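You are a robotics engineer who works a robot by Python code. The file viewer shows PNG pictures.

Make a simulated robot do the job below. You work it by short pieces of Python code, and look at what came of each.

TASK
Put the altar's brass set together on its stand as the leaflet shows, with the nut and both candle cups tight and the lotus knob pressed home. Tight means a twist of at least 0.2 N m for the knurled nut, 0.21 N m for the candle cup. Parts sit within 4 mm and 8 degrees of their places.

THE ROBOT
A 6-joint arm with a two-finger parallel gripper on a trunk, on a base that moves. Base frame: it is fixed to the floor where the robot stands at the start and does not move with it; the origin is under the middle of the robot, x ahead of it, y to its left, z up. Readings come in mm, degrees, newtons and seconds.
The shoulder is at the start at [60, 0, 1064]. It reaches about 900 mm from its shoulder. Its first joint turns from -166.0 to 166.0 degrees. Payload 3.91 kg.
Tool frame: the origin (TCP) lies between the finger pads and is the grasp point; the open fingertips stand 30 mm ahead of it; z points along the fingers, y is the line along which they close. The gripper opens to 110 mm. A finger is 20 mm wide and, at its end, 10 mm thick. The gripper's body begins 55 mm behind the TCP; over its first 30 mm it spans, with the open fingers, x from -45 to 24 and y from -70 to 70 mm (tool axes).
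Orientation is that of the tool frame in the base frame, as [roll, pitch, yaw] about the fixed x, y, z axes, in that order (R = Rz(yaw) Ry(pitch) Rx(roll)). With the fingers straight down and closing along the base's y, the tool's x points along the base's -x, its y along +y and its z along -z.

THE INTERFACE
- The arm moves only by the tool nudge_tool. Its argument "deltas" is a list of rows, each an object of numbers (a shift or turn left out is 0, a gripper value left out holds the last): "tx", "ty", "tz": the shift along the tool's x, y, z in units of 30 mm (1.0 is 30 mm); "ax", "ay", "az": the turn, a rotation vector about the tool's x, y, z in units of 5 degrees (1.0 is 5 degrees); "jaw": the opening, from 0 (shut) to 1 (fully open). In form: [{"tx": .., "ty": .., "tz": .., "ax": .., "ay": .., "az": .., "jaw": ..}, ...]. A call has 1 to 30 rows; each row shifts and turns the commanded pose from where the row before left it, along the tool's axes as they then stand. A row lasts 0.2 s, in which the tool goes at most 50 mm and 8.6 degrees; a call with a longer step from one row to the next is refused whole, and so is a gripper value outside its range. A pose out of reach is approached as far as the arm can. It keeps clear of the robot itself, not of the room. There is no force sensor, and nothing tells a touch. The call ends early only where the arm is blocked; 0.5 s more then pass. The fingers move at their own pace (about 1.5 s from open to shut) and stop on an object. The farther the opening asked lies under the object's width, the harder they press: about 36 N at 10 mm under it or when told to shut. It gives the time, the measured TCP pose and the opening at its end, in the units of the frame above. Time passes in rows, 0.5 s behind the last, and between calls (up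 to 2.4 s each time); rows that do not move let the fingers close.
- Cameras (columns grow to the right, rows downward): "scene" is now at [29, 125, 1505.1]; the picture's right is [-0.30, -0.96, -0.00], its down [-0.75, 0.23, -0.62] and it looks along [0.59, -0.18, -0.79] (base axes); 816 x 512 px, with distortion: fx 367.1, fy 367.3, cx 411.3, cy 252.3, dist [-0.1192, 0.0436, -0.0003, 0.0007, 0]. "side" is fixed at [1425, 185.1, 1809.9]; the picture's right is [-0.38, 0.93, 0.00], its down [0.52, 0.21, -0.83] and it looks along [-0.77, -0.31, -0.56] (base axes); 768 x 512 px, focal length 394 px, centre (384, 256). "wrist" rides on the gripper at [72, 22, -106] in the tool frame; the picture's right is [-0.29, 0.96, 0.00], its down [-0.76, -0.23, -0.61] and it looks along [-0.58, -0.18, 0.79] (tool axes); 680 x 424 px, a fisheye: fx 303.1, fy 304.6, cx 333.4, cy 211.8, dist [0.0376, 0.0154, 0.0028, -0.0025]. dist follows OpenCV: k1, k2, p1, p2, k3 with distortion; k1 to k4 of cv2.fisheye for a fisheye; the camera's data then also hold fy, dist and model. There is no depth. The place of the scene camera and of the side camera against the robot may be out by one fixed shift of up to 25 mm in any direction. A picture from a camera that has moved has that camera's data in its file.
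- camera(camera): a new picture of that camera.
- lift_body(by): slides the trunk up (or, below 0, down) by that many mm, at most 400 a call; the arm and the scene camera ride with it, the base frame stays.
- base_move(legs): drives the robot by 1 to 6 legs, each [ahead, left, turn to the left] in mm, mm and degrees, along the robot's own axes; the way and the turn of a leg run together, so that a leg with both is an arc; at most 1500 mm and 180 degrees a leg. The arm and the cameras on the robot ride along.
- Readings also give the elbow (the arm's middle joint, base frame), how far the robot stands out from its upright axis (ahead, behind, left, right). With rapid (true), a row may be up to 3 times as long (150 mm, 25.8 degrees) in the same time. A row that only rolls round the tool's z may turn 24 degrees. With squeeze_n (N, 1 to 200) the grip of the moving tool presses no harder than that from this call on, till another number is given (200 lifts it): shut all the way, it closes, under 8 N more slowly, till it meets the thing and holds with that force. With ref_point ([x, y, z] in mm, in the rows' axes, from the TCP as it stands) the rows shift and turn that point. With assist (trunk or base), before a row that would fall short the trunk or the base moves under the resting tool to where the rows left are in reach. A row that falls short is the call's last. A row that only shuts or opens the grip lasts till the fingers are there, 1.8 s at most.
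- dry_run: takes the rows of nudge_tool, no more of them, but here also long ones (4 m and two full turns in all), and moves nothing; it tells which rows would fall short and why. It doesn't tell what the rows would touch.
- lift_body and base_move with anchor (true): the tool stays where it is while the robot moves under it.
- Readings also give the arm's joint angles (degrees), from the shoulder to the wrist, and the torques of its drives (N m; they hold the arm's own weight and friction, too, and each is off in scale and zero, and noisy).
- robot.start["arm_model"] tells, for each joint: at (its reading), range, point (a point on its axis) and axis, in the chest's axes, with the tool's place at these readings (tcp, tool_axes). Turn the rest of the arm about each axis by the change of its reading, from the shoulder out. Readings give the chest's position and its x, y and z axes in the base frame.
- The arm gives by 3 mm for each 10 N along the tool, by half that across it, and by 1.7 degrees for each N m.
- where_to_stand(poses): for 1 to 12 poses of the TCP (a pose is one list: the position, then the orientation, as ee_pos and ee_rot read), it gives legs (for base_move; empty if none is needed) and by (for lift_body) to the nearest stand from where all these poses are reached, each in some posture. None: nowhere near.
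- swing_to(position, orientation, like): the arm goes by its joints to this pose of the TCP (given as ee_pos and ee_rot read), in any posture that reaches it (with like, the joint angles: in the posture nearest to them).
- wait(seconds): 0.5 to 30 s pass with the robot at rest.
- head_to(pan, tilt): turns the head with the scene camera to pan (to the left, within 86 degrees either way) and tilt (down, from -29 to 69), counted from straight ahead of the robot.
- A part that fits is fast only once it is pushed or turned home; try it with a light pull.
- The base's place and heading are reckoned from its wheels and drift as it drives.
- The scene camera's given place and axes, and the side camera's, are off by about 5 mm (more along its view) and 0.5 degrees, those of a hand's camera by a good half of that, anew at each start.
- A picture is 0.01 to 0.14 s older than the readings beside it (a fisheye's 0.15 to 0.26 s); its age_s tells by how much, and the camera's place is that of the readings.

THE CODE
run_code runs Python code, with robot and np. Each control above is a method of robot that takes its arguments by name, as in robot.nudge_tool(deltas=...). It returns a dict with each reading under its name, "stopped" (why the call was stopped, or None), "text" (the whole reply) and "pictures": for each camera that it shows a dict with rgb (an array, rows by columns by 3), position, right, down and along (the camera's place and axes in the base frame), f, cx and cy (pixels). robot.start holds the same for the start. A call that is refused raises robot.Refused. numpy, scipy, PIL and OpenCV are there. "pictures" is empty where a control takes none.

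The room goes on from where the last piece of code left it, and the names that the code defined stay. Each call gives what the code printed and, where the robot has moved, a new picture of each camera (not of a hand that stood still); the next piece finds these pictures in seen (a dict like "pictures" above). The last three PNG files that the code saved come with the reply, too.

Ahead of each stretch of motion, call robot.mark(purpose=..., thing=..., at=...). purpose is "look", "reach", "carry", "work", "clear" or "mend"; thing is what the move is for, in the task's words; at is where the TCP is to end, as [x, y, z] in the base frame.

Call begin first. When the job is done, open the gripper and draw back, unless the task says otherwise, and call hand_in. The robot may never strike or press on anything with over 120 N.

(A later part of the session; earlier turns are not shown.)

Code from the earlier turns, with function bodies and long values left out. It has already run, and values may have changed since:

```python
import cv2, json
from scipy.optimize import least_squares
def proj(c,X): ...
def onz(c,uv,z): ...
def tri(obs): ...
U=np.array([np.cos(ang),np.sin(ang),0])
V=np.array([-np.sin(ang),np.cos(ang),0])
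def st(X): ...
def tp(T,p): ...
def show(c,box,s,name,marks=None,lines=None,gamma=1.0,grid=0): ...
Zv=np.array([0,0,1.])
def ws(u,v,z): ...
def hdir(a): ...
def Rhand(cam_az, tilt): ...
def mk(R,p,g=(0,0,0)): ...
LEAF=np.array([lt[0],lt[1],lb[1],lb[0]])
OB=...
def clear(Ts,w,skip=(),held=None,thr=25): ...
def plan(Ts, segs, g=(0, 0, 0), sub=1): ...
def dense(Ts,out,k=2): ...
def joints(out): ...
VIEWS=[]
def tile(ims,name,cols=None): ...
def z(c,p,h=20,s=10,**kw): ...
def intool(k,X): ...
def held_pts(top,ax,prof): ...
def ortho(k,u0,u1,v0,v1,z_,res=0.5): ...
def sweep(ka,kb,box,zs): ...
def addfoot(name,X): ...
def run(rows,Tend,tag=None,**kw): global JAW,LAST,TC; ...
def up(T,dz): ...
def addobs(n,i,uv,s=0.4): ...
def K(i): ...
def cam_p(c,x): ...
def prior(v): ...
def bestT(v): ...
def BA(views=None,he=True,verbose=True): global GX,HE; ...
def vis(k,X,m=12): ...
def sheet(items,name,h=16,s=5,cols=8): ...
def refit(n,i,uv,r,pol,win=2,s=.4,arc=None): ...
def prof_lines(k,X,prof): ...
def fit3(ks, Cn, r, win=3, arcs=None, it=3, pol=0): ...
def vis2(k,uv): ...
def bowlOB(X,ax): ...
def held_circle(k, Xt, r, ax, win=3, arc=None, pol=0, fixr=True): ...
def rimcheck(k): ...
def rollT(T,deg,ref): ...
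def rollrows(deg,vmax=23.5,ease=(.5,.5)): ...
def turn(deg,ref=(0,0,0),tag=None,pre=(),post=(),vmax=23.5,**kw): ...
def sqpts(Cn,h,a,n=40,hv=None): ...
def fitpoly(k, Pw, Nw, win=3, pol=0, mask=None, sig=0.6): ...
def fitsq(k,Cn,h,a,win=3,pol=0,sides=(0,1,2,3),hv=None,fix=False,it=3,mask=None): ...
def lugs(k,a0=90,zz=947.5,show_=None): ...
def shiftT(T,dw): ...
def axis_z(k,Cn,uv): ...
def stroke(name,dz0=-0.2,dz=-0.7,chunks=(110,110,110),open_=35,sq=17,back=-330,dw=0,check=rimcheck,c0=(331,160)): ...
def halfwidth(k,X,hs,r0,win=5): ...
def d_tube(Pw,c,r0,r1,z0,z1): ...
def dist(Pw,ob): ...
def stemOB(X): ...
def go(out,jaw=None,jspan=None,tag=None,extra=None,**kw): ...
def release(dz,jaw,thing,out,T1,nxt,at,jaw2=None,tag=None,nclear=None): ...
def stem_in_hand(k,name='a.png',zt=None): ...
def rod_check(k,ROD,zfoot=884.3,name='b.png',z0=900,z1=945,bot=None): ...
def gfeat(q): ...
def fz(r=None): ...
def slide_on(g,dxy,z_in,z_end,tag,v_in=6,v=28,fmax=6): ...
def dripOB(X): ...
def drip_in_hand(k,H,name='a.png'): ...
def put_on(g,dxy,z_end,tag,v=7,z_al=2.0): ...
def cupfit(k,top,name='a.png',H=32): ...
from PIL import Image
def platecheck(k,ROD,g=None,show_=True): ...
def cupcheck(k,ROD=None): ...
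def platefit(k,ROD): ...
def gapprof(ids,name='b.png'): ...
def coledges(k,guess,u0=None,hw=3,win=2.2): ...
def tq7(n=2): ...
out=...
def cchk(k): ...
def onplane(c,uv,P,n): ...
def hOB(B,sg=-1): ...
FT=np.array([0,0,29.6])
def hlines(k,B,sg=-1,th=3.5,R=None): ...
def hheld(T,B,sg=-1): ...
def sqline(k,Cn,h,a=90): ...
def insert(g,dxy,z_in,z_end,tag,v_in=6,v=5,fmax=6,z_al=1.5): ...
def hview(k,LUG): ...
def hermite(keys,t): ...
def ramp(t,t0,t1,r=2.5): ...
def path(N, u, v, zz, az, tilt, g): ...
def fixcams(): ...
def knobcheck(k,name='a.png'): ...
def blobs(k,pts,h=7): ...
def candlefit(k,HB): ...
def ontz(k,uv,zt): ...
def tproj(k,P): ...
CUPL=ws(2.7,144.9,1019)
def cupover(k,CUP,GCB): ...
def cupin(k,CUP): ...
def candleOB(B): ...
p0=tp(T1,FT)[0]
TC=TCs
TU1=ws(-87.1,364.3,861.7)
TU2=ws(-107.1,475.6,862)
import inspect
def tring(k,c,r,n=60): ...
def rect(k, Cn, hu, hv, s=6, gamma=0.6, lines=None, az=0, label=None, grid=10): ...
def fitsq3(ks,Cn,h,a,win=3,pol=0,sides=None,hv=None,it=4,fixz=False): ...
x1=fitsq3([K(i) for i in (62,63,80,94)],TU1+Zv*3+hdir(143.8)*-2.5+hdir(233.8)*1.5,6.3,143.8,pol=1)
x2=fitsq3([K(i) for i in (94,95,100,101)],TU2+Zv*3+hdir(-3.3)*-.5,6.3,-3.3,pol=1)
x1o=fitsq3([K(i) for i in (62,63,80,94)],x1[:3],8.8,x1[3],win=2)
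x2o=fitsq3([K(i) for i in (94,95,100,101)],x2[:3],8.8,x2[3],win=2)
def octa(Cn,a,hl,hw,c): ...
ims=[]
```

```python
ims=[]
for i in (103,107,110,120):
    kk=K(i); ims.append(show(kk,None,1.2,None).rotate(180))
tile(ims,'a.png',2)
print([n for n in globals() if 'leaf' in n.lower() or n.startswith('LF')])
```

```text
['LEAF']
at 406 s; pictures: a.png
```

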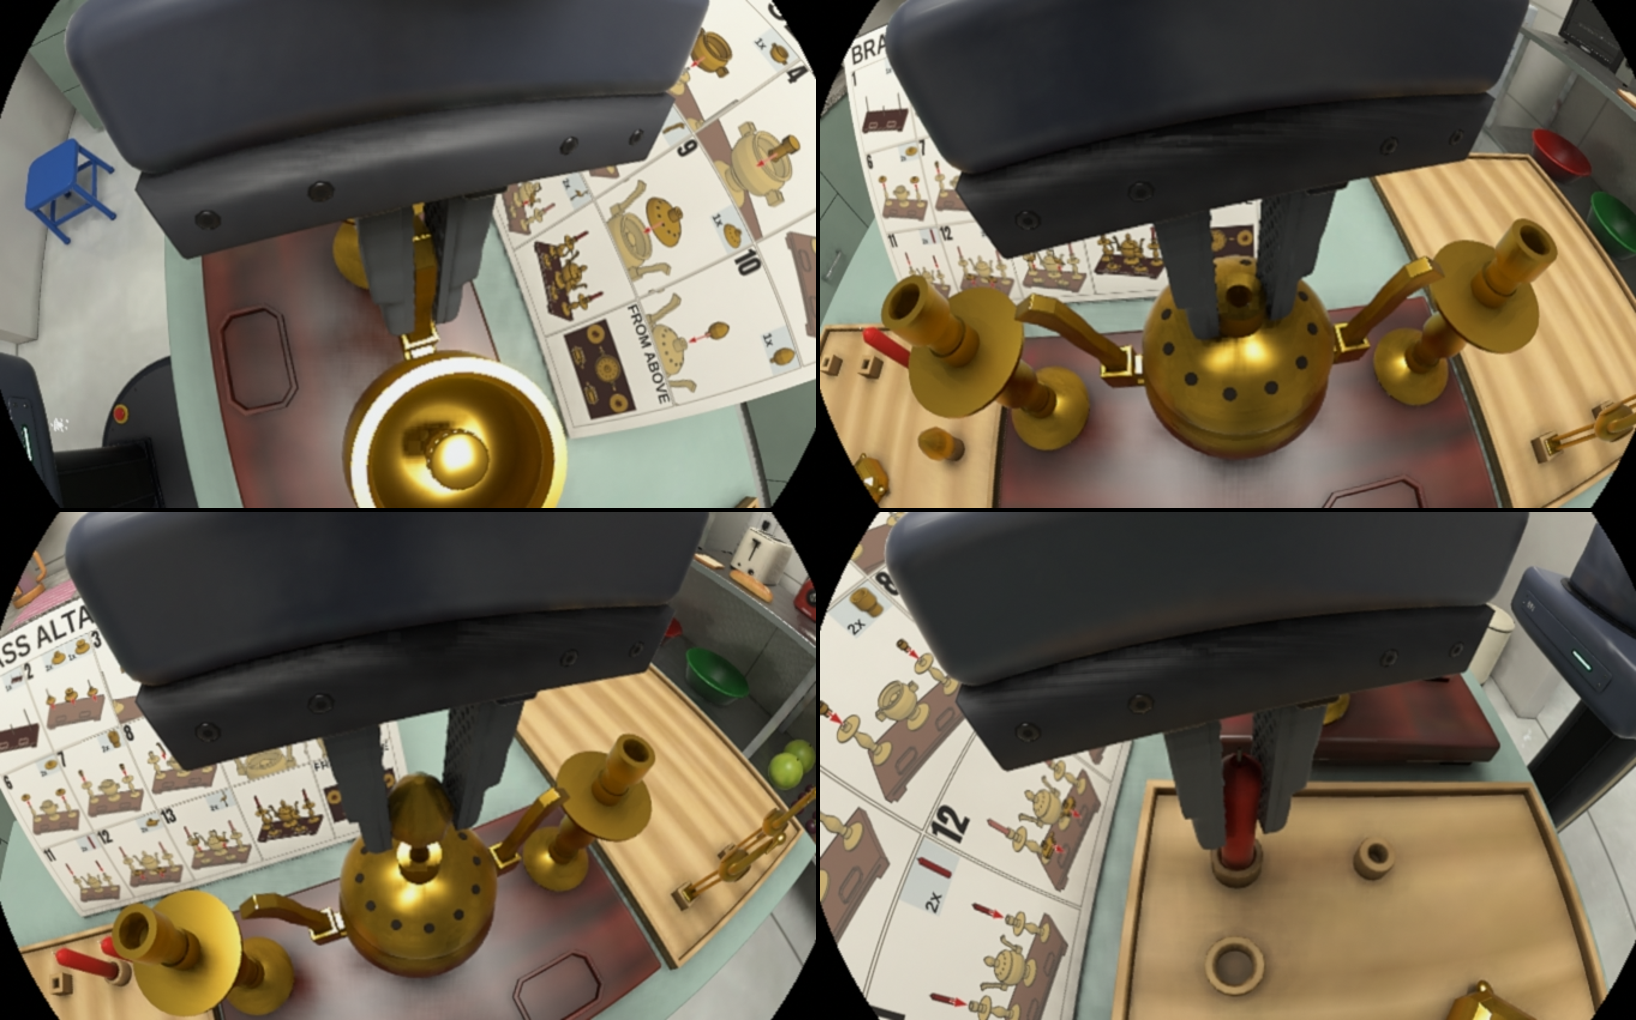

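```python
print(type(LEAF), np.shape(LEAF) if not callable(LEAF) else '', LEAF if np.size(LEAF)<40 else '')
P_plan,_=tri([(K(103),(680-1-600/1.2,424-1-368/1.2)),(K(107),(680-1-(1235-820)/1.2,424-1-242/1.2))]); print(st(P_plan),_)
P12,_=tri([(K(120),(680-1-(1045-820)/1.2,424-1-(820-512)/1.2)),(K(110),(680-1-150/1.2,424-1-(865-512)/1.2))]); print(st(P12),_)
Pfin,_=tri([(K(103),(680-1-568/1.2,424-1-275/1.2)),(K(110),(680-1-290/1.2,424-1-(820-512)/1.2))]); print(st(Pfin),_)
P13=(P12+Pfin)/2
for nm,P in (('plan',P_plan),('fin',Pfin),('13',P13),('12',P12)):
    L=[]
    for i in range(len(VIEWS)):
        kk=K(i); uv=proj(kk,P)[0]; d=np.linalg.norm(P-kk['position'])
        if (P-kk['position'])@kk['along']>0 and 30<uv[0]<650 and 20<uv[1]<400 and vis2(kk,uv): L.append((round(d),i,uv.round().tolist()))
    print(nm,sorted(L)[:8])
```

```text
<class 'numpy.ndarray'> (4, 3) [[1059.48   59.74 1082.93]
 [ 924.43 -334.28 1085.4 ]
 [ 784.63 -286.27  822.  ]
 [ 921.68  108.75  822.  ]]
[168.03 -11.32 826.41] [10.9, 10.9]
[143.04 243.9  855.91] [2.2, 2.2]
[  39.3    53.88 1018.1 ] [3.6, 3.6]
plan [(281, 15, [155.0, 207.0]), (300, 46, [515.0, 118.0]), (308, 13, [251.0, 183.0]), (313, 50, [567.0, 46.0]), (318, 14, [184.0, 199.0]), (318, 45, [481.0, 185.0]), (319, 99, [497.0, 20.0]), (320, 37, [480.0, 182.0])]
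fin [(61, 46, [510.0, 130.0]), (81, 42, [112.0, 205.0]), (82, 38, [109.0, 198.0]), (83, 34, [114.0, 198.0]), (84, 31, [112.0, 190.0]), (107, 39, [123.0, 284.0]), (107, 43, [124.0, 285.0]), (108, 27, [126.0, 270.0])]
13 [(227, 43, [56.0, 165.0]), (228, 32, [57.0, 165.0]), (228, 39, [56.0, 165.0]), (229, 35, [57.0, 162.0]), (230, 27, [59.0, 159.0]), (230, 28, [59.0, 160.0]), (230, 61, [254.0, 114.0]), (233, 26, [63.0, 155.0])]
12 [(206, 120, [488.0, 165.0]), (252, 119, [459.0, 134.0]), (275, 81, [33.0, 148.0]), (288, 115, [363.0, 234.0]), (341, 61, [202.0, 184.0]), (348, 79, [481.0, 154.0]), (358, 43, [40.0, 127.0]), (359, 32, [40.0, 126.0])]
at 406 s; pictures: none, as the robot has not moved
```

```python
def rectleaf(k,s0,s1,t0,t1,sc=3):
    A,B,Cc,D=LEAF; e1=(Cc-D); e2=(A-D); n1=np.linalg.norm(e1); n2=np.linalg.norm(e2)
    a=np.arange(t1*n2,t0*n2,-1/sc); b=np.arange(s0*n1,s1*n1,1/sc)
    P=D+a[:,None,None]*e2/n2+b[None,:,None]*e1/n1; uv=proj(k,P.reshape(-1,3)).reshape(len(a),len(b),2).astype(np.float32)
    return Image.fromarray(cv2.remap(k['rgb'],uv[...,0],uv[...,1],cv2.INTER_CUBIC))
tile([rectleaf(K(i),.38,1.04,-.02,.36,3) for i in (15,46,13,103,61,45,37,99)],'a.png',2)
```

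```text
at 406 s; pictures: a.png
```

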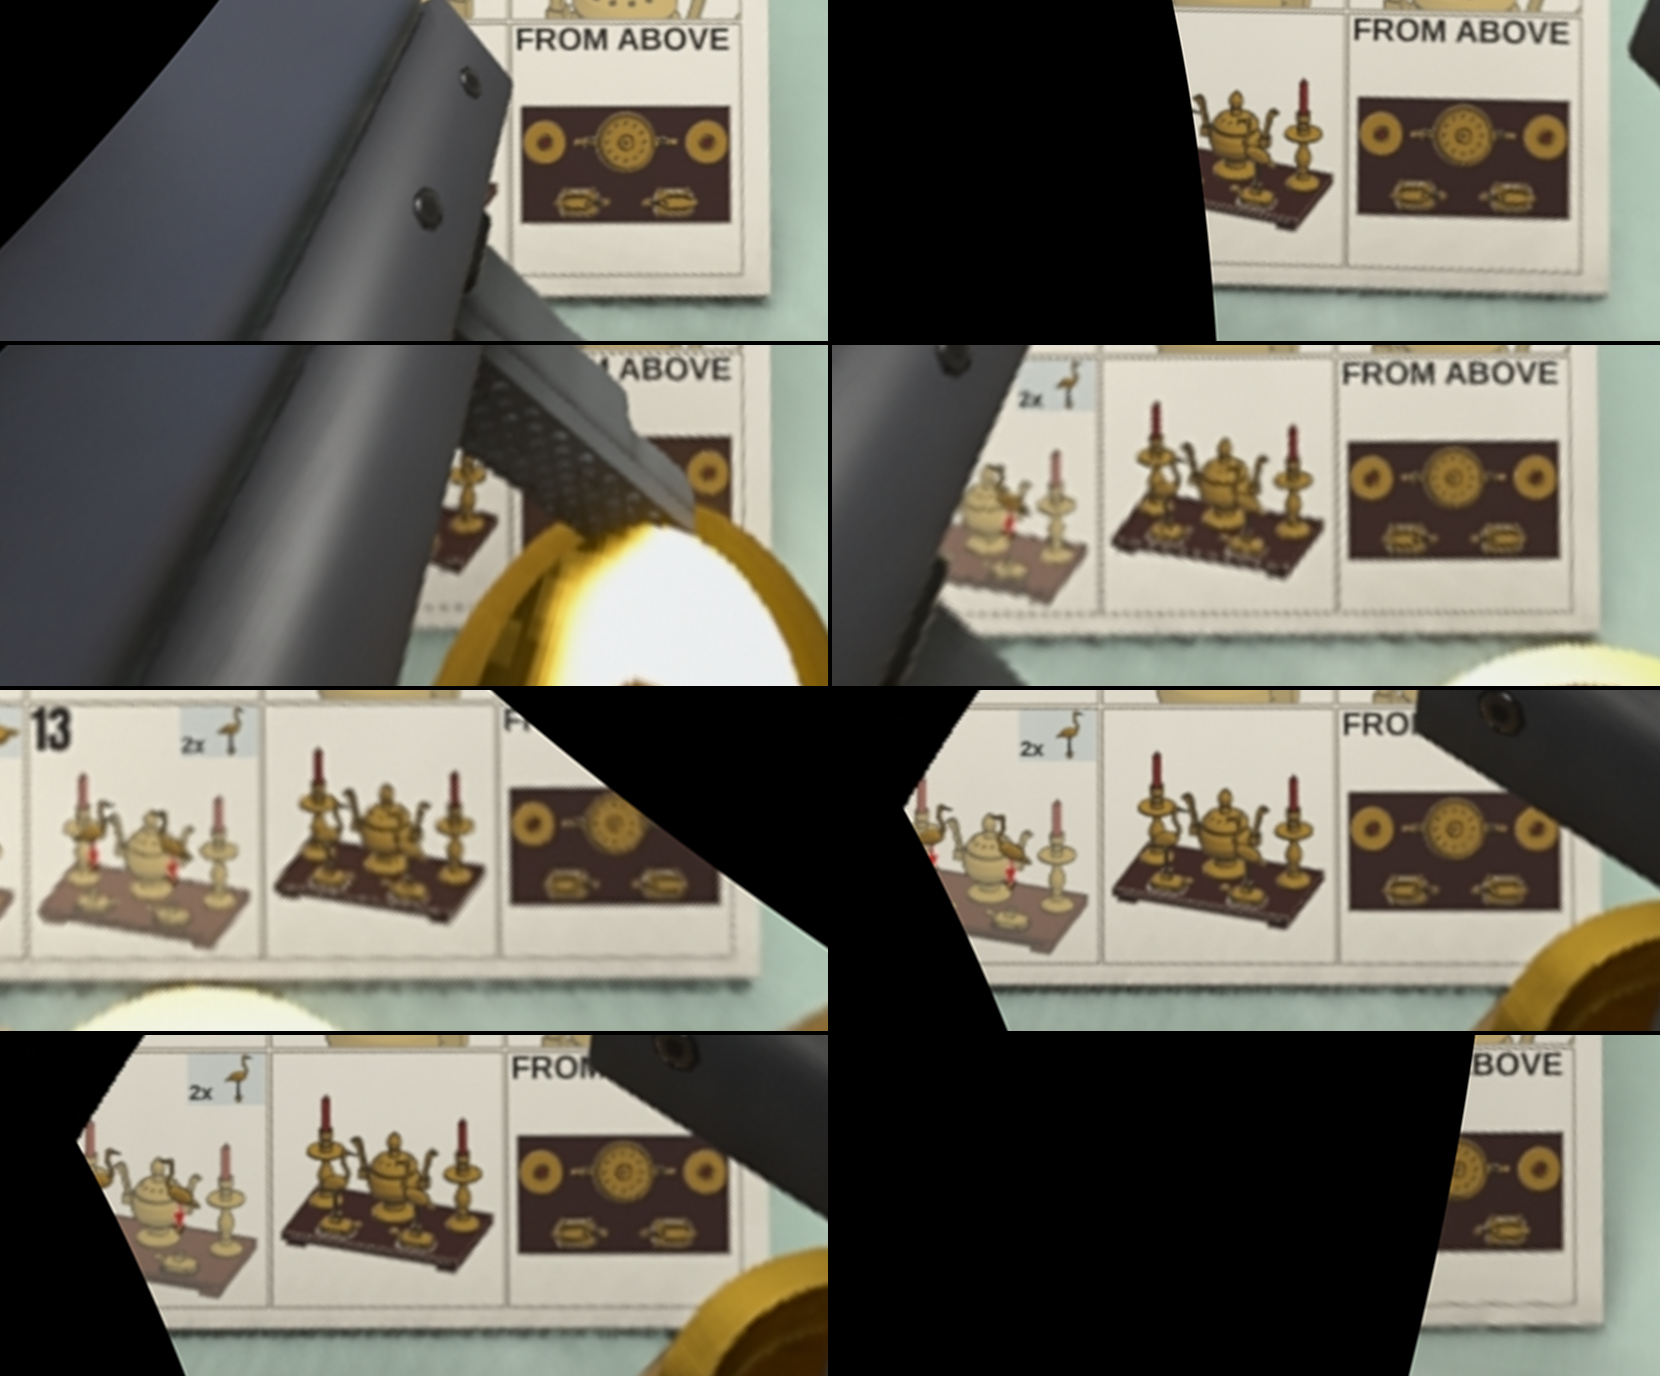

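```python
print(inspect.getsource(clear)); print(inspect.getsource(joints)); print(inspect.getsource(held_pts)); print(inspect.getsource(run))
print({n:(type(v).__name__,np.shape(v)) for n,v in OB.items()})
TU1=ws(-85.8,362.2,864); A1=143.2; TU2=ws(-107.6,475.2,864); A2=-3.5
RECL=ws(-104.7,83.8,854.5); RECR=ws(-104.7,-86.3,854.5)
OB['candleL']=candleOB(CUPL-Zv*18)
Rt1=Rhand(A1+90,0)
p0=tp(TC,FT)[0]
out=plan(TC,[(p0+hdir(165)*45+Zv*25,None,16,0),(TU1*[1,1,0]+Zv*1040,Rt1,36,1.6),(TU1+Zv*12,None,30,4.5)],FT)
print(len(out)); print(np.array([st(tp(T,FT)[0]) for T in out]).round(0))
joints(out); clear(dense(TC,out,3),36)
```

```text
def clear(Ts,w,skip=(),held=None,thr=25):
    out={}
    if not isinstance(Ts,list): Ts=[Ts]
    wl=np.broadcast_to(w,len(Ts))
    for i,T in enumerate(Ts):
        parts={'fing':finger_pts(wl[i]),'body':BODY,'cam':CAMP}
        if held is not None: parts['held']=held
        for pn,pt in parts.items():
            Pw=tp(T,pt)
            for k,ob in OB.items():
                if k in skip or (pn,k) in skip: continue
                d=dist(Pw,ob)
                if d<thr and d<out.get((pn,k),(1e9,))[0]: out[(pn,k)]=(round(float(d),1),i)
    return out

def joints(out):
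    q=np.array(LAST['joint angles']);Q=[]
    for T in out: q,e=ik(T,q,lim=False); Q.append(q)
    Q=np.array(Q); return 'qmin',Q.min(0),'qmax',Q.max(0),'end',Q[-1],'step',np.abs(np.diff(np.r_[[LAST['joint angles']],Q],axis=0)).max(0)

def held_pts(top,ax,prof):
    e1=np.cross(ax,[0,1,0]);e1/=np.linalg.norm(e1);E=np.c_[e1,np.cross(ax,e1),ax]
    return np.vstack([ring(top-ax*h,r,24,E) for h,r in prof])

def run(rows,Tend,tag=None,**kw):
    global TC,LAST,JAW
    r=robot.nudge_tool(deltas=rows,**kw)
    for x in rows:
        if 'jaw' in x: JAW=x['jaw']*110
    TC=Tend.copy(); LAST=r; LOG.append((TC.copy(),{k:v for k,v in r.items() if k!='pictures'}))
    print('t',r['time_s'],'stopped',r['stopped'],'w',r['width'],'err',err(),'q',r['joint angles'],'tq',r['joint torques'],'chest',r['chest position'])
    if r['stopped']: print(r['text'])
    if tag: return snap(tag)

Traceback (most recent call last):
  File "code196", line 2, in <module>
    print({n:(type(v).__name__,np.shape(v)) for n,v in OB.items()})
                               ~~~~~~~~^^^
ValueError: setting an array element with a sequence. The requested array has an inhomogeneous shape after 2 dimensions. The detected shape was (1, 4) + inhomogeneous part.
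at 406 s; pictures: none, as the robot has not moved
```

```python
print(list(OB)); print(OB['t1'],OB['crane1'])
TU1=ws(-85.8,362.2,864); A1=143.2; TU2=ws(-107.6,475.2,864); A2=-3.5
RECL=ws(-104.7,83.8,854.5); RECR=ws(-104.7,-86.3,854.5)
OB['candleL']=candleOB(CUPL-Zv*18)
Rt1=Rhand(A1+90,0)
p0=tp(TC,FT)[0]
out=plan(TC,[(p0+hdir(165)*45+Zv*25,None,16,0),(TU1*[1,1,0]+Zv*1040,Rt1,36,1.6),(TU1+Zv*12,None,30,4.5)],FT)
print(len(out)); print(np.array([st(tp(T,FT)[0]) for T in out]).round(0))
print(joints(out)); print(clear(dense(TC,out,3),36))
```

```text
['leaf', 'table', 'stand', 'rodR', 'rodL', 'rodC', 'crane1', 'crane2', 't1', 't2', 'footR', 'footL', 'pedC', 'bowlC', 'nutC', 'stemR', 'stemL', 'dripR', 'dripL', 'cupL', 'hold2', 'hold1', 'cupR', 'hR', 'hL', 'lidC', 'knobC', 'candleR']
[('cyl', array([730.1 , 162.73, 861.62]), 42, np.float64(822.0), np.float64(849.0)), ('cyl', array([730.1 , 162.73, 861.62]), 13, np.float64(822.0), np.float64(862.0)), ('cyl', array([702.87, 200.87, 849.51]), 10, np.float64(822.0), np.float64(855.0))] [('cap', array([ 520.65, -429.2 ,  915.28]), array([ 508.91, -465.34,  915.28]), 15), ('cap', array([ 524.67, -416.83,  915.28]), array([ 522.35, -420.28,  988.03]), 6), ('cap', array([ 522.35, -420.28,  988.03]), array([ 529.15, -399.35,  980.03]), 7), ('cyl', array([ 516.33, -442.51,  919.28]), 13, np.float64(819.0), np.float64(906.0))]
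19
[[   1.  145. 1046.]
 [  -7.  147. 1050.]
 [ -19.  151. 1058.]
 [ -31.  154. 1064.]
 [ -39.  159. 1068.]
 [ -43.  171. 1067.]
 [ -48.  192. 1064.]
 [ -53.  216. 1061.]
 [ -59.  239. 1058.]
 [ -64.  263. 1054.]
 [ -69.  287. 1051.]
 [ -74.  310. 1040.]
 [ -80.  334. 1018.]
 [ -84.  352.  987.]
 [ -86.  361.  956.]
 [ -86.  362.  927.]
 [ -86.  362.  899.]
 [ -86.  362.  882.]
 [ -86.  362.  876.]]
('qmin', array([-46.33,  28.66,   0.  ,  61.43,   0.02,  60.53,  -6.53]), 'qmax', array([-21.41,  54.01,   0.  ,  72.6 ,   0.04,  79.54,  39.14]), 'end', array([-46.33,  54.01,   0.  ,  65.41,   0.02,  60.53,  -6.53]), 'step', array([2.74, 3.28, 0.  , 2.22, 0.54, 3.71, 5.58]))
{('fing', 'candleL'): (10.0, 5), ('fing', 't1'): (14.4, 56)}
at 406 s; pictures: none, as the robot has not moved
```

```python
out=plan(TC,[(p0+hdir(165)*45+Zv*25,None,16,0),(TU1*[1,1,0]+Zv*1040,Rt1,38,1.6),(TU1+Zv*10,None,30,5.5)],FT)
print(len(out),clear(dense(TC,out,3),34))
k=release(0,34,'candle',out,TC,'turtle',mk(Rt1,TU1-Zv*11,FT)[:3,3],tag='t1_pre')
```

```text
18 {('fing', 'candleL'): (9.0, 5), ('fing', 't1'): (12.2, 53)}
t 407.2 stopped None w 33.9 err ([-2.26, 1.91, -0.8], [-0.19, 0.05, 0.4]) q [-21.5, 34.7, 0.0, 67.7, -0.2, 77.7, 36.5] tq [0.68, -16.74, 0.07, -7.75, 0.26, 0.04, 0.06] chest [185.8, -85.2, 1064.0]
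t 411.2 stopped None w 33.9 err ([-3.38, 0.6, -4.1], [-0.06, 0.42, 0.7]) q [-46.4, 54.2, 0.0, 66.1, 0.2, 59.9, -7.1] tq [0.98, -20.63, -0.01, -5.94, 0.2, -0.09, 0.06] chest [185.6, -83.1, 1063.6]
 view 127 t1_pre cam-cmd ([-3.02, 0.18, -3.14], [0.02, 0.15, 0.6])
at 411 s; pictures: scene, wrist, side
```

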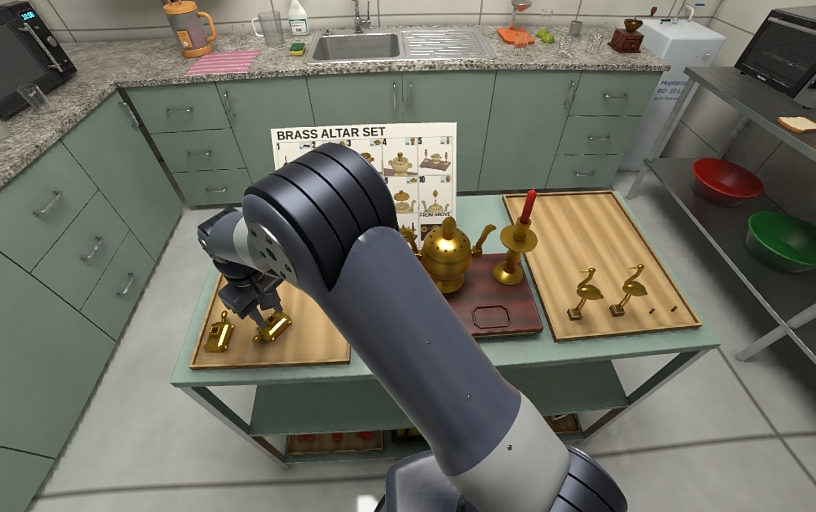

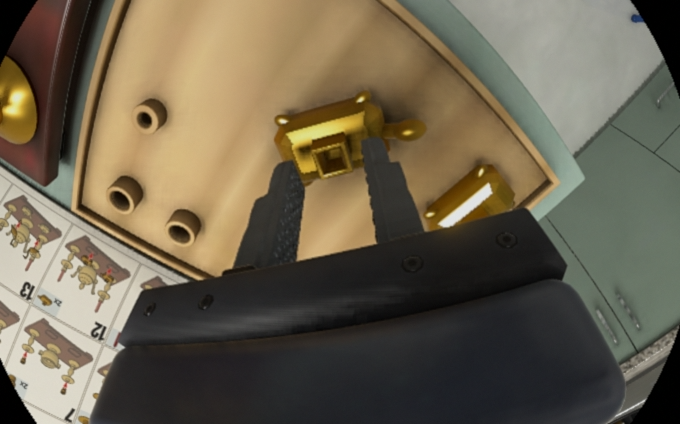

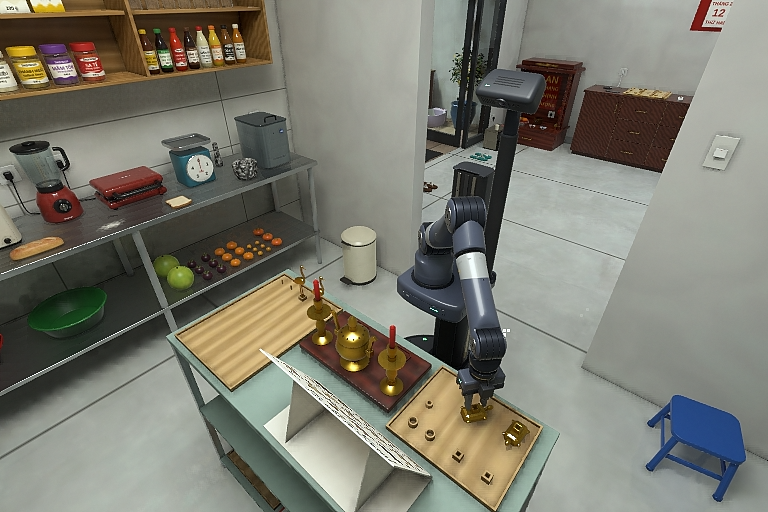

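```python
def boss(k,C,a):
    fi=fitsq(k,C,6.3,a,win=4,pol=1); fo=fitsq(k,fi['C'],9.3,fi['a'],win=2)
    print('inner',st(fi['C']).round(2),round(fi['r'],2),round(fi['a'],1),round(fi['mad'],2),'outer',st(fo['C']).round(2),round(fo['r'],2),round(fo['a'],1),round(fo['mad'],2),'tool',intool(k,fi['C']).round(2),intool(k,fo['C']).round(2))
    return fi,fo
fi,fo=boss(k,TU1,A1)
C0=fo['C']*[1,1,0]+Zv*828
tile([rect(k,fo['C'],22,22,16,az=A1,lines=[sqpts(fi['C'],fi['r'],fi['a']),(sqpts(fo['C'],fo['r'],fo['a']),1)]),z(k,(335,145),70,5,gamma=.7,lines=[proj(k,octa(C0,A1,31.5,20,8)),proj(k,sqpts(fo['C']-Zv*14,9.3,A1))])],'a.png')
```

```text
inner [-87.16 362.12 864.  ] 6.17 143.2 0.08 outer [-88.16 362.   864.  ] 8.8 142.9 0.12 tool [-1.14 -0.8  36.87] [-0.45 -0.07 36.88]
at 411 s; pictures: a.png
```

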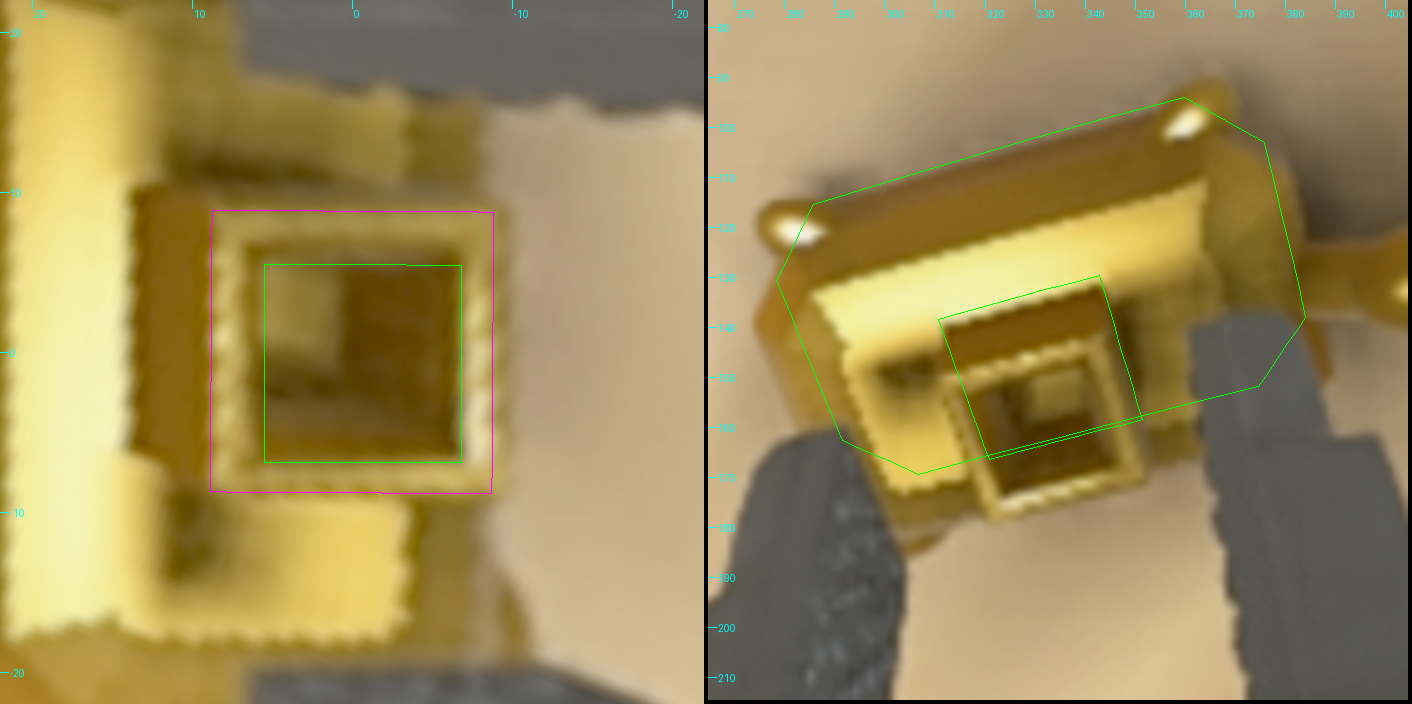

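```python
Cb=fo['C']+hdir(A1+90)*-0.3
off=k['T'][:3,3]-TC[:3,3]
tg=Cb-Zv*9.3-0.7*off
Rg=Rhand(A1+90-0.4,0)
robot.mark(purpose='reach',thing='turtle',at=mk(Rg,tg,FT)[:3,3].tolist())
k=go(plan(TC,[(tg,Rg,9,0)],FT),tag='t1_grip',extra=[{},{'jaw':0},{}],squeeze_n=36)
print(fz())
fi,fo=boss(k,Cb,A1)
tile([rect(k,fo['C'],22,22,16,az=A1,lines=[sqpts(fi['C'],fi['r'],fi['a']),(sqpts(fo['C'],fo['r'],fo['a']),1)]),z(k,(335,155),70,5,gamma=.7,lines=[proj(k,octa(fo['C']-Zv*36,A1,31.5,20,8))])],'a.png')
```

```text
t 413.0 stopped None w 18.4 err ([-4.53, 0.22, -2.71], [-0.08, 0.06, 0.5]) q [-46.7, 55.7, 0.0, 66.5, -0.2, 57.9, -6.2] tq [1.31, -21.28, -0.06, -6.02, 0.11, 0.11, 0.1] chest [185.6, -83.1, 1063.5]
 view 128 t1_grip cam-cmd ([-3.72, 1.26, -0.26], [-0.17, -0.07, 0.52])
-0.4
inner [-87.4 362.5 864. ] 6.95 144.3 0.06 outer [-87.76 362.18 864.  ] 8.53 143.8 0.08 tool [-1.44 -1.74 21.62] [-0.96 -1.64 21.62]
at 413 s; pictures: scene, wrist, side, a.png
```

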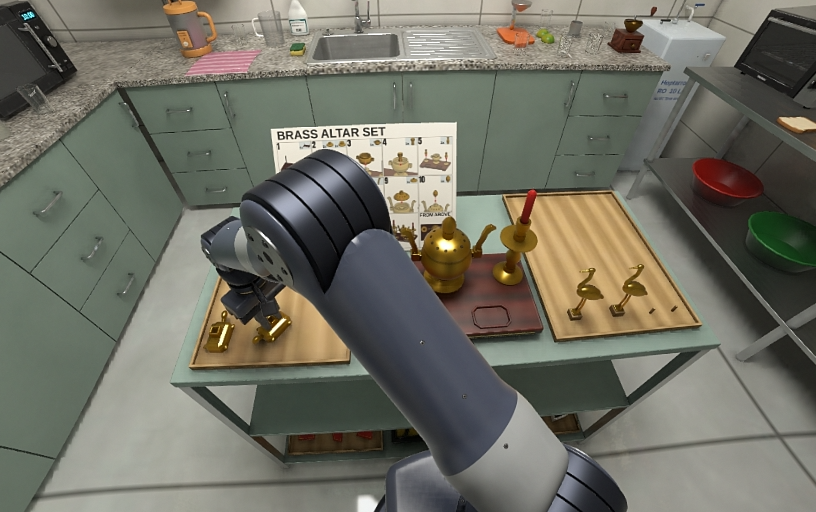

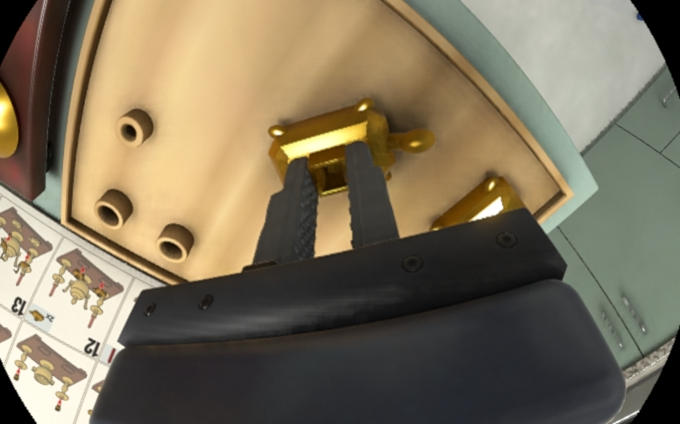

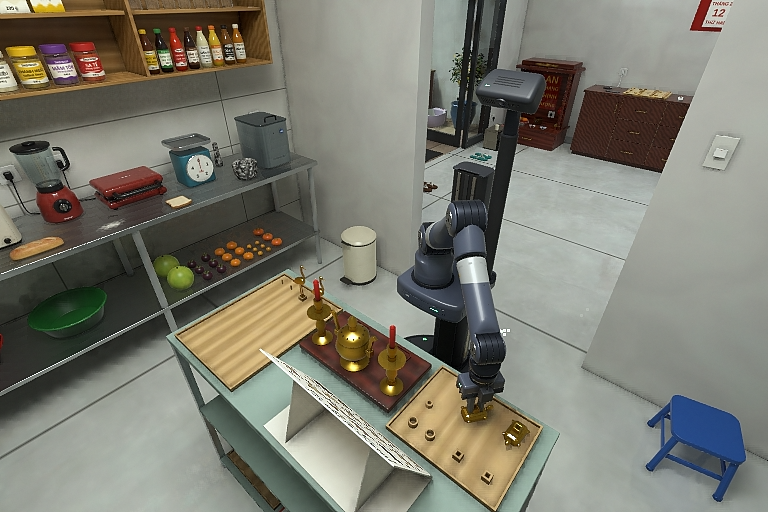

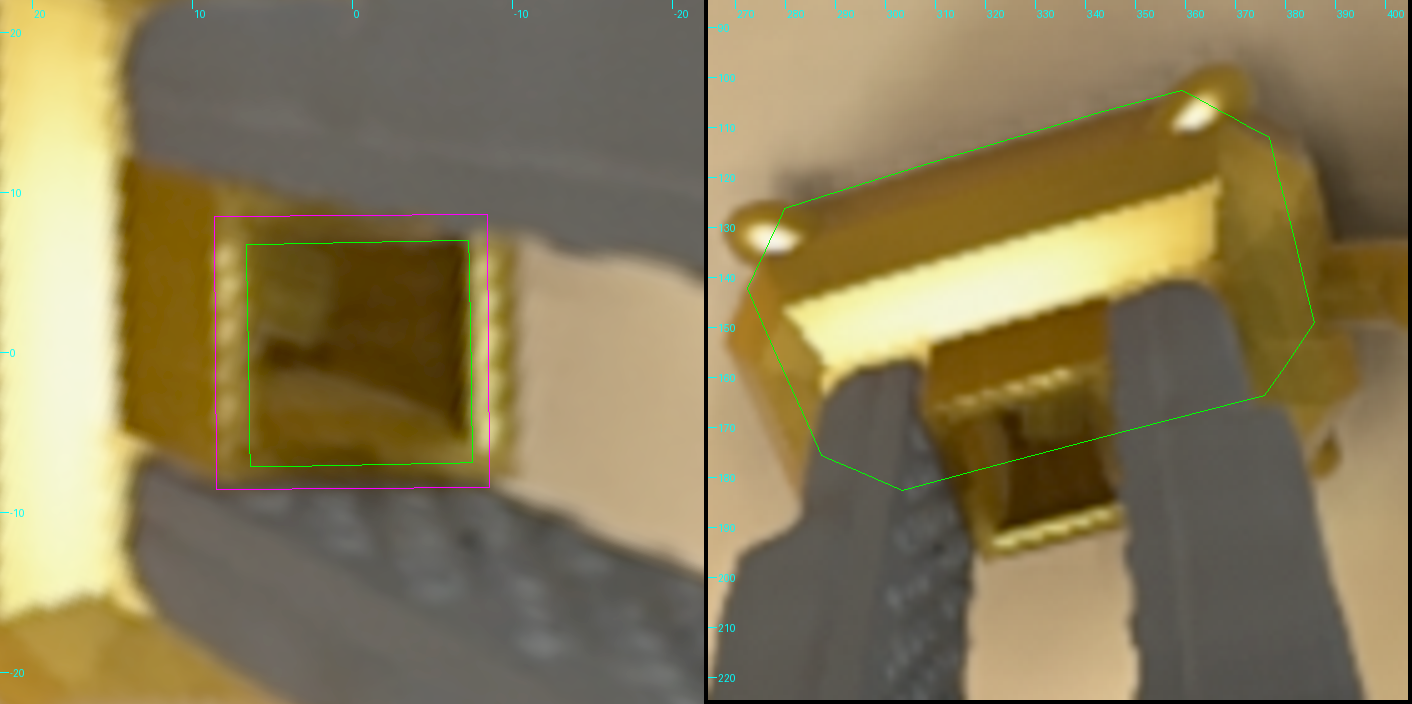

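```python
GT=np.array([-1.2,-0.4,57.3])
OB.pop('t1')
def turtle_pts(G,sgn):
    P=[]
    for zz,hl,hw in ((0,31.5,20),(8,31.5,24),(20,22,12)):
        for a in np.linspace(-1,1,7):
            P+= [[hw,a*hl,-zz],[-hw,a*hl,-zz],[a*hw,hl,-zz],[a*hw,-hl,-zz]]
    P+=[[0,sgn*56,-24],[0,sgn*45,-30],[5,sgn*47,-22],[-5,sgn*47,-22]]
    return np.array(P)+G
R180=Rhand(180,0)
p0=tp(TC,GT)[0]
out=plan(TC,[(p0*[1,1,0]+Zv*892,None,20,0),(ws(-118,200,892),R180,38,3.0),(ws(-112,-86.3,888),None,38,2.5),(RECR+Zv*12,None,10,2.2)],GT)
print(len(out)); print(np.array([st(tp(T,GT)[0]) for T in out]).round(0))
print(joints(out)); print(clear(dense(TC,out,3),18.4,held=turtle_pts(GT,1),thr=40))
```

```text
22
[[ -85.  363.  833.]
 [ -85.  363.  844.]
 [ -85.  363.  863.]
 [ -87.  355.  880.]
 [ -90.  338.  890.]
 [ -95.  314.  892.]
 [-100.  290.  892.]
 [-105.  265.  892.]
 [-110.  241.  892.]
 [-114.  216.  892.]
 [-117.  186.  892.]
 [-117.  151.  891.]
 [-116.  113.  891.]
 [-115.   76.  890.]
 [-115.   39.  890.]
 [-114.    1.  889.]
 [-113.  -36.  889.]
 [-112.  -67.  887.]
 [-110.  -83.  883.]
 [-107.  -86.  875.]
 [-105.  -86.  869.]
 [-105.  -86.  866.]]
('qmin', array([-46.15,  25.66,   0.  ,  65.41,   0.07,  43.31,  -7.57]), 'qmax', array([  7.81,  55.23,   0.  , 107.95,   0.17,  63.34,  31.33]), 'end', array([  7.75,  29.97,   0.  , 106.71,   0.17,  43.31,  -7.52]), 'step', array([6.05, 2.86, 0.  , 4.85, 0.27, 2.12, 6.27]))
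{('fing', 'table'): (30.5, 0), ('held', 'table'): (3.2, 0), ('held', 't2'): (32.4, 4), ('held', 'stand'): (12.5, 65), ('body', 'lidC'): (38.8, 65), ('body', 'dripR'): (38.5, 65), ('fing', 'stand'): (39.8, 65)}
at 413 s; pictures: none, as the robot has not moved
```

```python
robot.mark(purpose='carry',thing='turtle',at=mk(R180,RECR,GT)[:3,3].tolist())
k=go(out,tag='t1_over',extra=[{},{}]); print(fz())
def recfit(k,C):
    f=fitsq(k,C+Zv*4,26,0,hv=37.6,win=3); return f
def showrec(k,C,G,name='a.png'):
    B=tp(k['T'],G)[0]
    tile([rect(k,C,45,55,7,lines=[octa(C,90,34,22.2,9),(octa(B,90,31.5,20,8),1)]),z(k,(331,140),80,4,gamma=.6,lines=[proj(k,octa(C+Zv*4,90,34,22.2,9)),(proj(k,octa(B,90,31.5,20,8)),1)])],name); print('bottom',st(B).round(1))
showrec(k,RECR,GT)
```

```text
t 418.5 stopped None w 18.4 err ([-1.04, -0.47, 0.0], [-0.2, 0.3, 0.5]) q [7.2, 29.8, 0.0, 107.0, -0.3, 43.3, -7.3] tq [0.3, -13.69, 0.04, -5.2, 0.16, -0.11, 0.16] chest [186.0, -84.9, 1063.9]
 view 129 t1_over cam-cmd ([-1.07, 0.99, 0.45], [-0.2, 0.02, 0.67])
-3.0
bottom [-105.   -86.8  867. ]
at 418 s; pictures: scene, wrist, side, a.png
```

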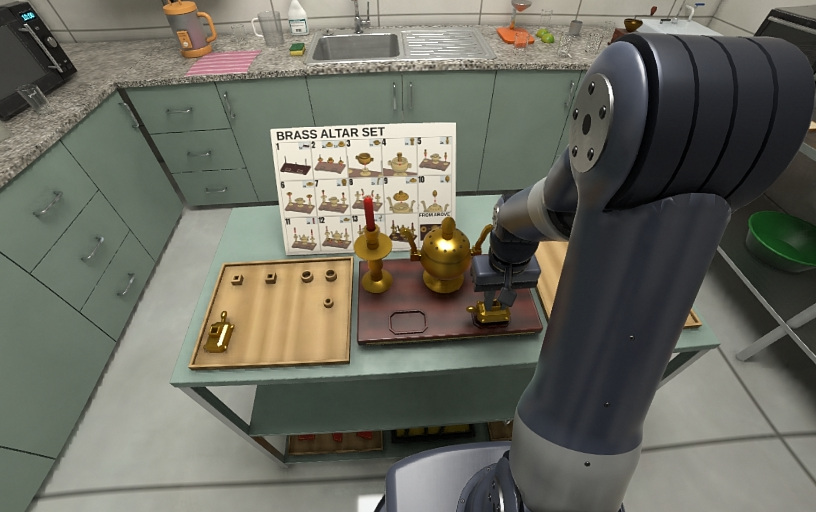

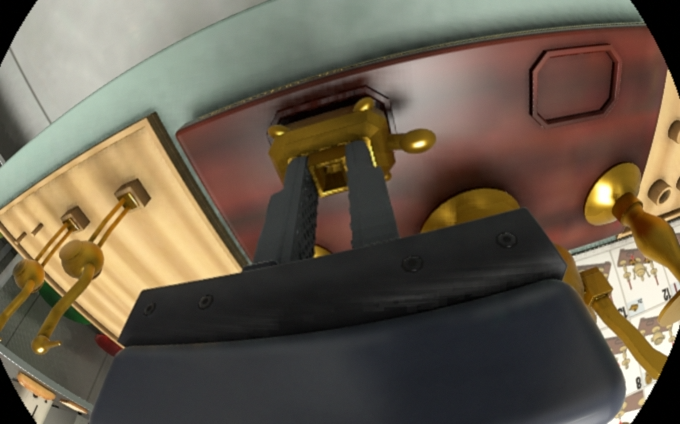

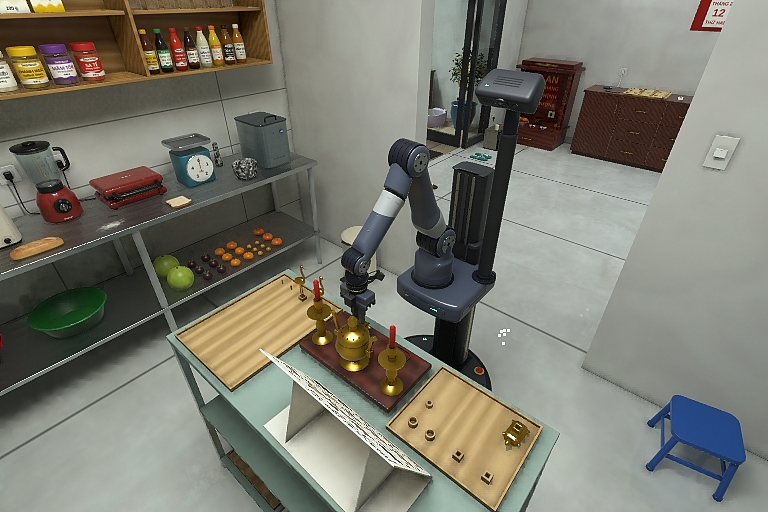

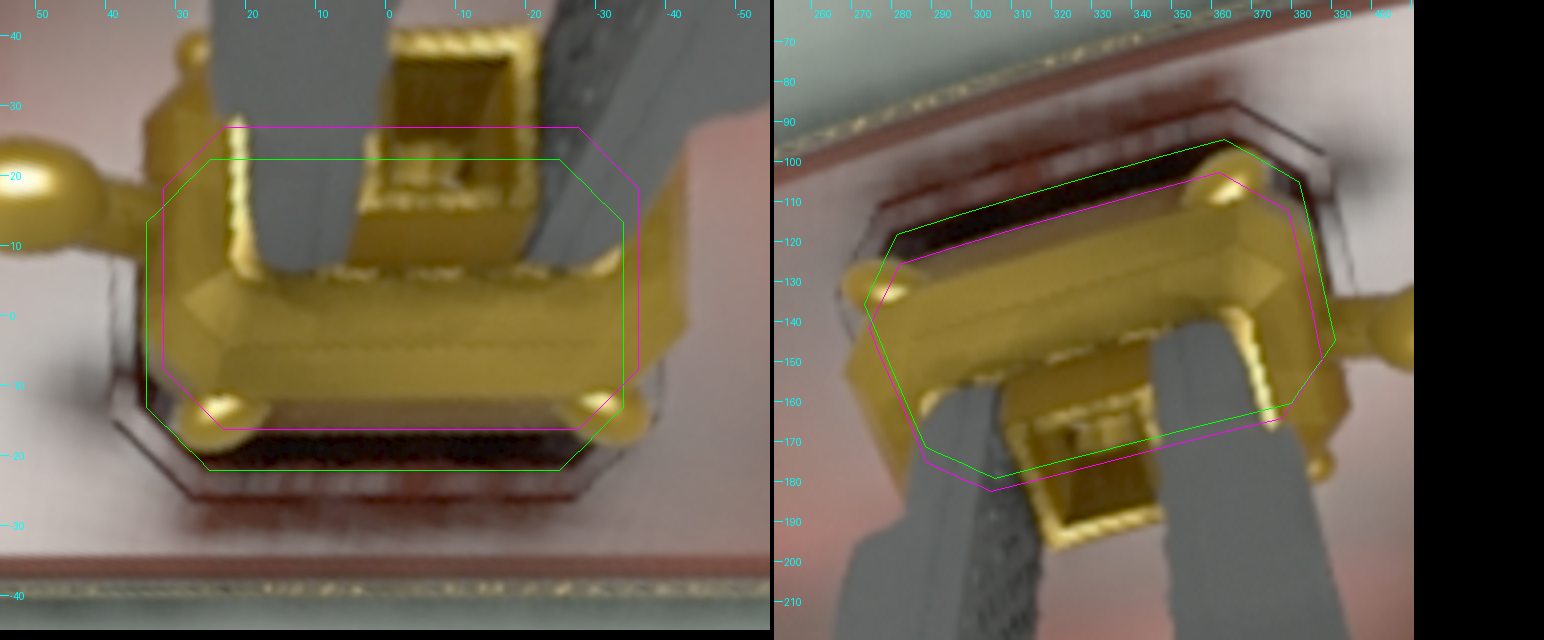

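```python
p=tp(TC,GT)[0]*[1,1,0]+U*0.5+V*0.2
k=go(plan(TC,[(p+Zv*853.8,Rhand(179.5,0),5,0)],GT),tag='t1_in'); print(fz())
showrec(k,RECR,GT)
```

```text
t 420.0 stopped None w 18.4 err ([-1.09, 0.51, 0.1], [-0.3, 0.2, 0.6]) q [7.0, 31.6, 0.0, 107.3, -0.5, 41.2, -6.4] tq [-0.07, -13.93, -0.08, -4.45, 0.34, 0.02, 0.11] chest [186.0, -85.0, 1064.0]
 view 130 t1_in cam-cmd ([-0.83, 2.43, 1.78], [-0.33, 0.12, 0.72])
-2.8
bottom [-104.5  -86.1  854.6]
at 420 s; pictures: scene, wrist, side, a.png
```

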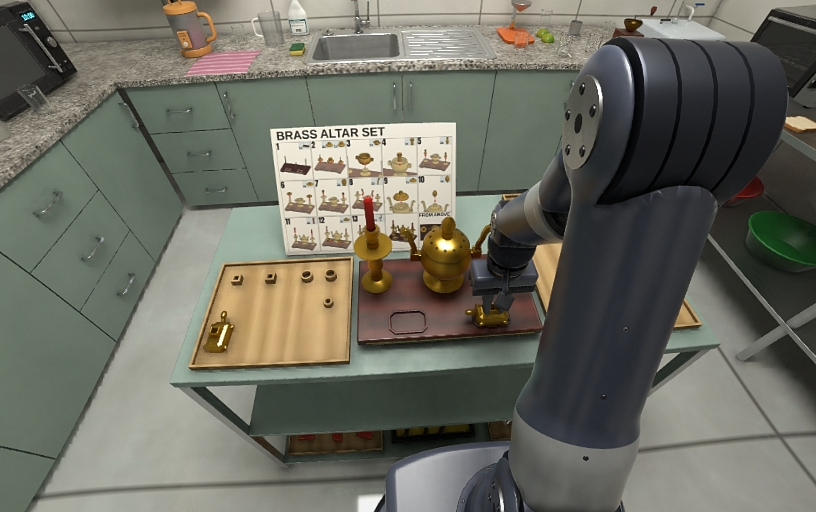

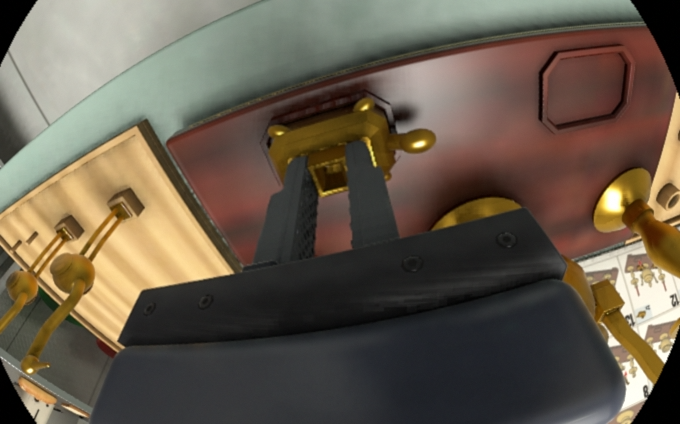

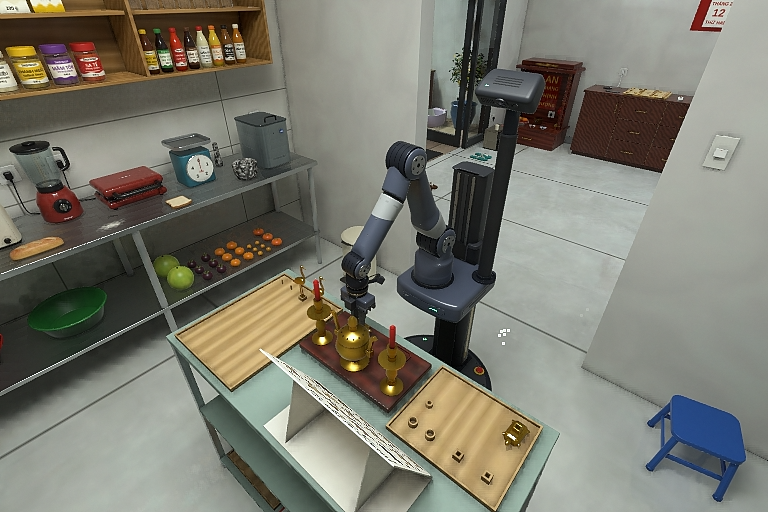

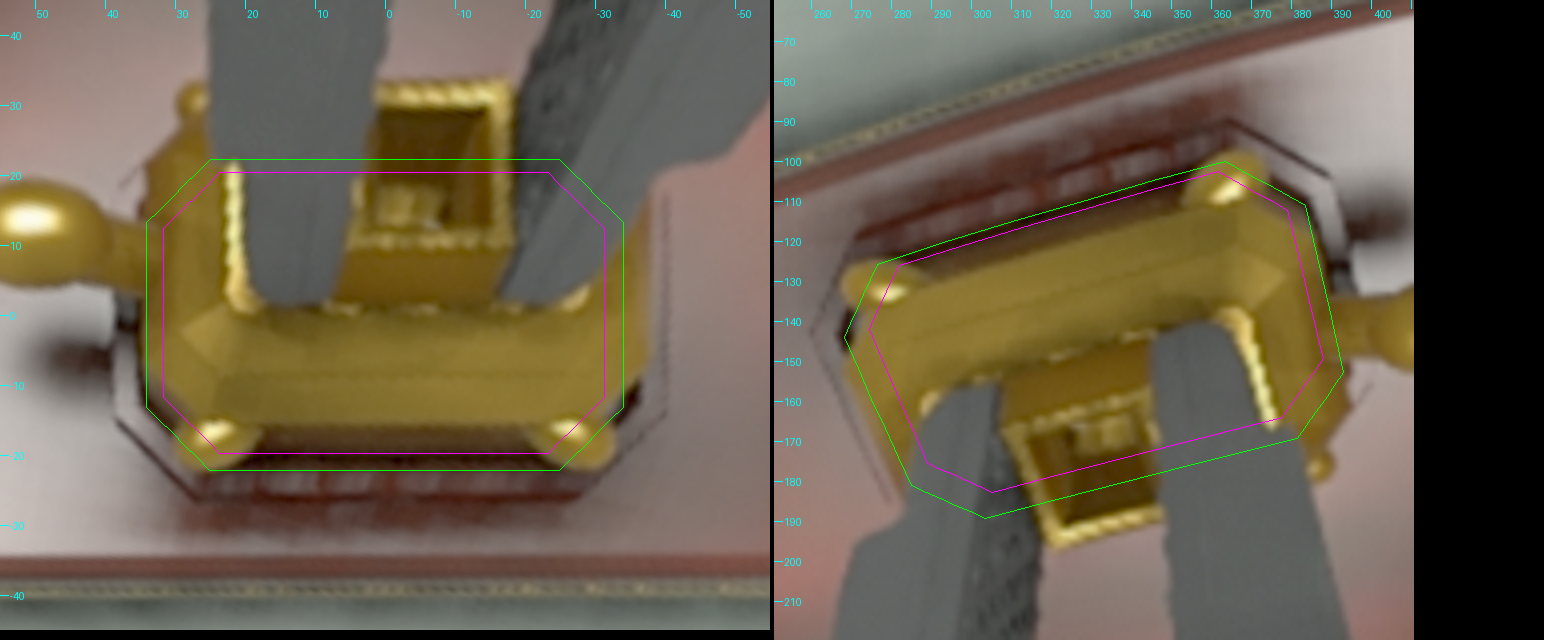

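```python
def turtleOB(C,head): return [('cap',C+Zv*8+hdir(head)*14,C+Zv*8-hdir(head)*14,19),('cyl',C*[1,1,0],13,C[2],C[2]+36),('cap',C+Zv*15+hdir(head)*35,C+Zv*24+hdir(head)*50,6)]
OB['tR']=turtleOB(RECR,90); OB['t2']=turtleOB(TU2-Zv*36,A2)
T1=TC.copy(); T1[2,3]-=1.5
Rt2=Rhand(A2+270,0); p0=tp(T1,FT)[0]
out=plan(T1,[(p0*[1,1,0]+Zv*915,None,16,0),(ws(-116,170,915),None,42,2.5),(TU2*[1,1,0]+Zv*912,Rt2,42,2.5),(TU2+Zv*11,None,14,3.0)],FT)
print(len(out)); print(np.array([st(tp(T,FT)[0]) for T in out]).round(0))
print(joints(out)); print(clear(dense(T1,out,3),34,thr=40))
```

```text
24
[[-105.  -86.  884.]
 [-105.  -86.  894.]
 [-106.  -76.  907.]
 [-107.  -51.  914.]
 [-108.  -12.  915.]
 [-110.   30.  915.]
 [-112.   71.  915.]
 [-114.  112.  915.]
 [-115.  151.  915.]
 [-115.  185.  915.]
 [-115.  213.  915.]
 [-114.  241.  914.]
 [-113.  268.  914.]
 [-113.  296.  914.]
 [-112.  323.  913.]
 [-111.  351.  913.]
 [-110.  378.  913.]
 [-110.  406.  913.]
 [-109.  433.  912.]
 [-108.  458.  908.]
 [-108.  472.  898.]
 [-108.  475.  886.]
 [-108.  475.  878.]
 [-108.  475.  875.]]
('qmin', array([-54.84,  26.61,   0.  ,  42.41,  -0.  ,  41.34, -31.31]), 'qmax', array([  7.44,  65.37,   0.  , 107.19,   0.06,  73.85,  27.96]), 'end', array([-54.84,  65.37,   0.  ,  42.73,  -0.  ,  71.86, -31.31]), 'step', array([6.5 , 3.66, 0.  , 6.54, 0.56, 3.11, 6.5 ]))
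{('fing', 'stand'): (26.8, 0), ('fing', 'tR'): (-0.5, 0), ('body', 'bowlC'): (38.2, 0), ('body', 'dripR'): (37.5, 0), ('body', 'lidC'): (33.2, 13), ('fing', 't2'): (11.4, 71)}
at 420 s; pictures: none, as the robot has not moved
```

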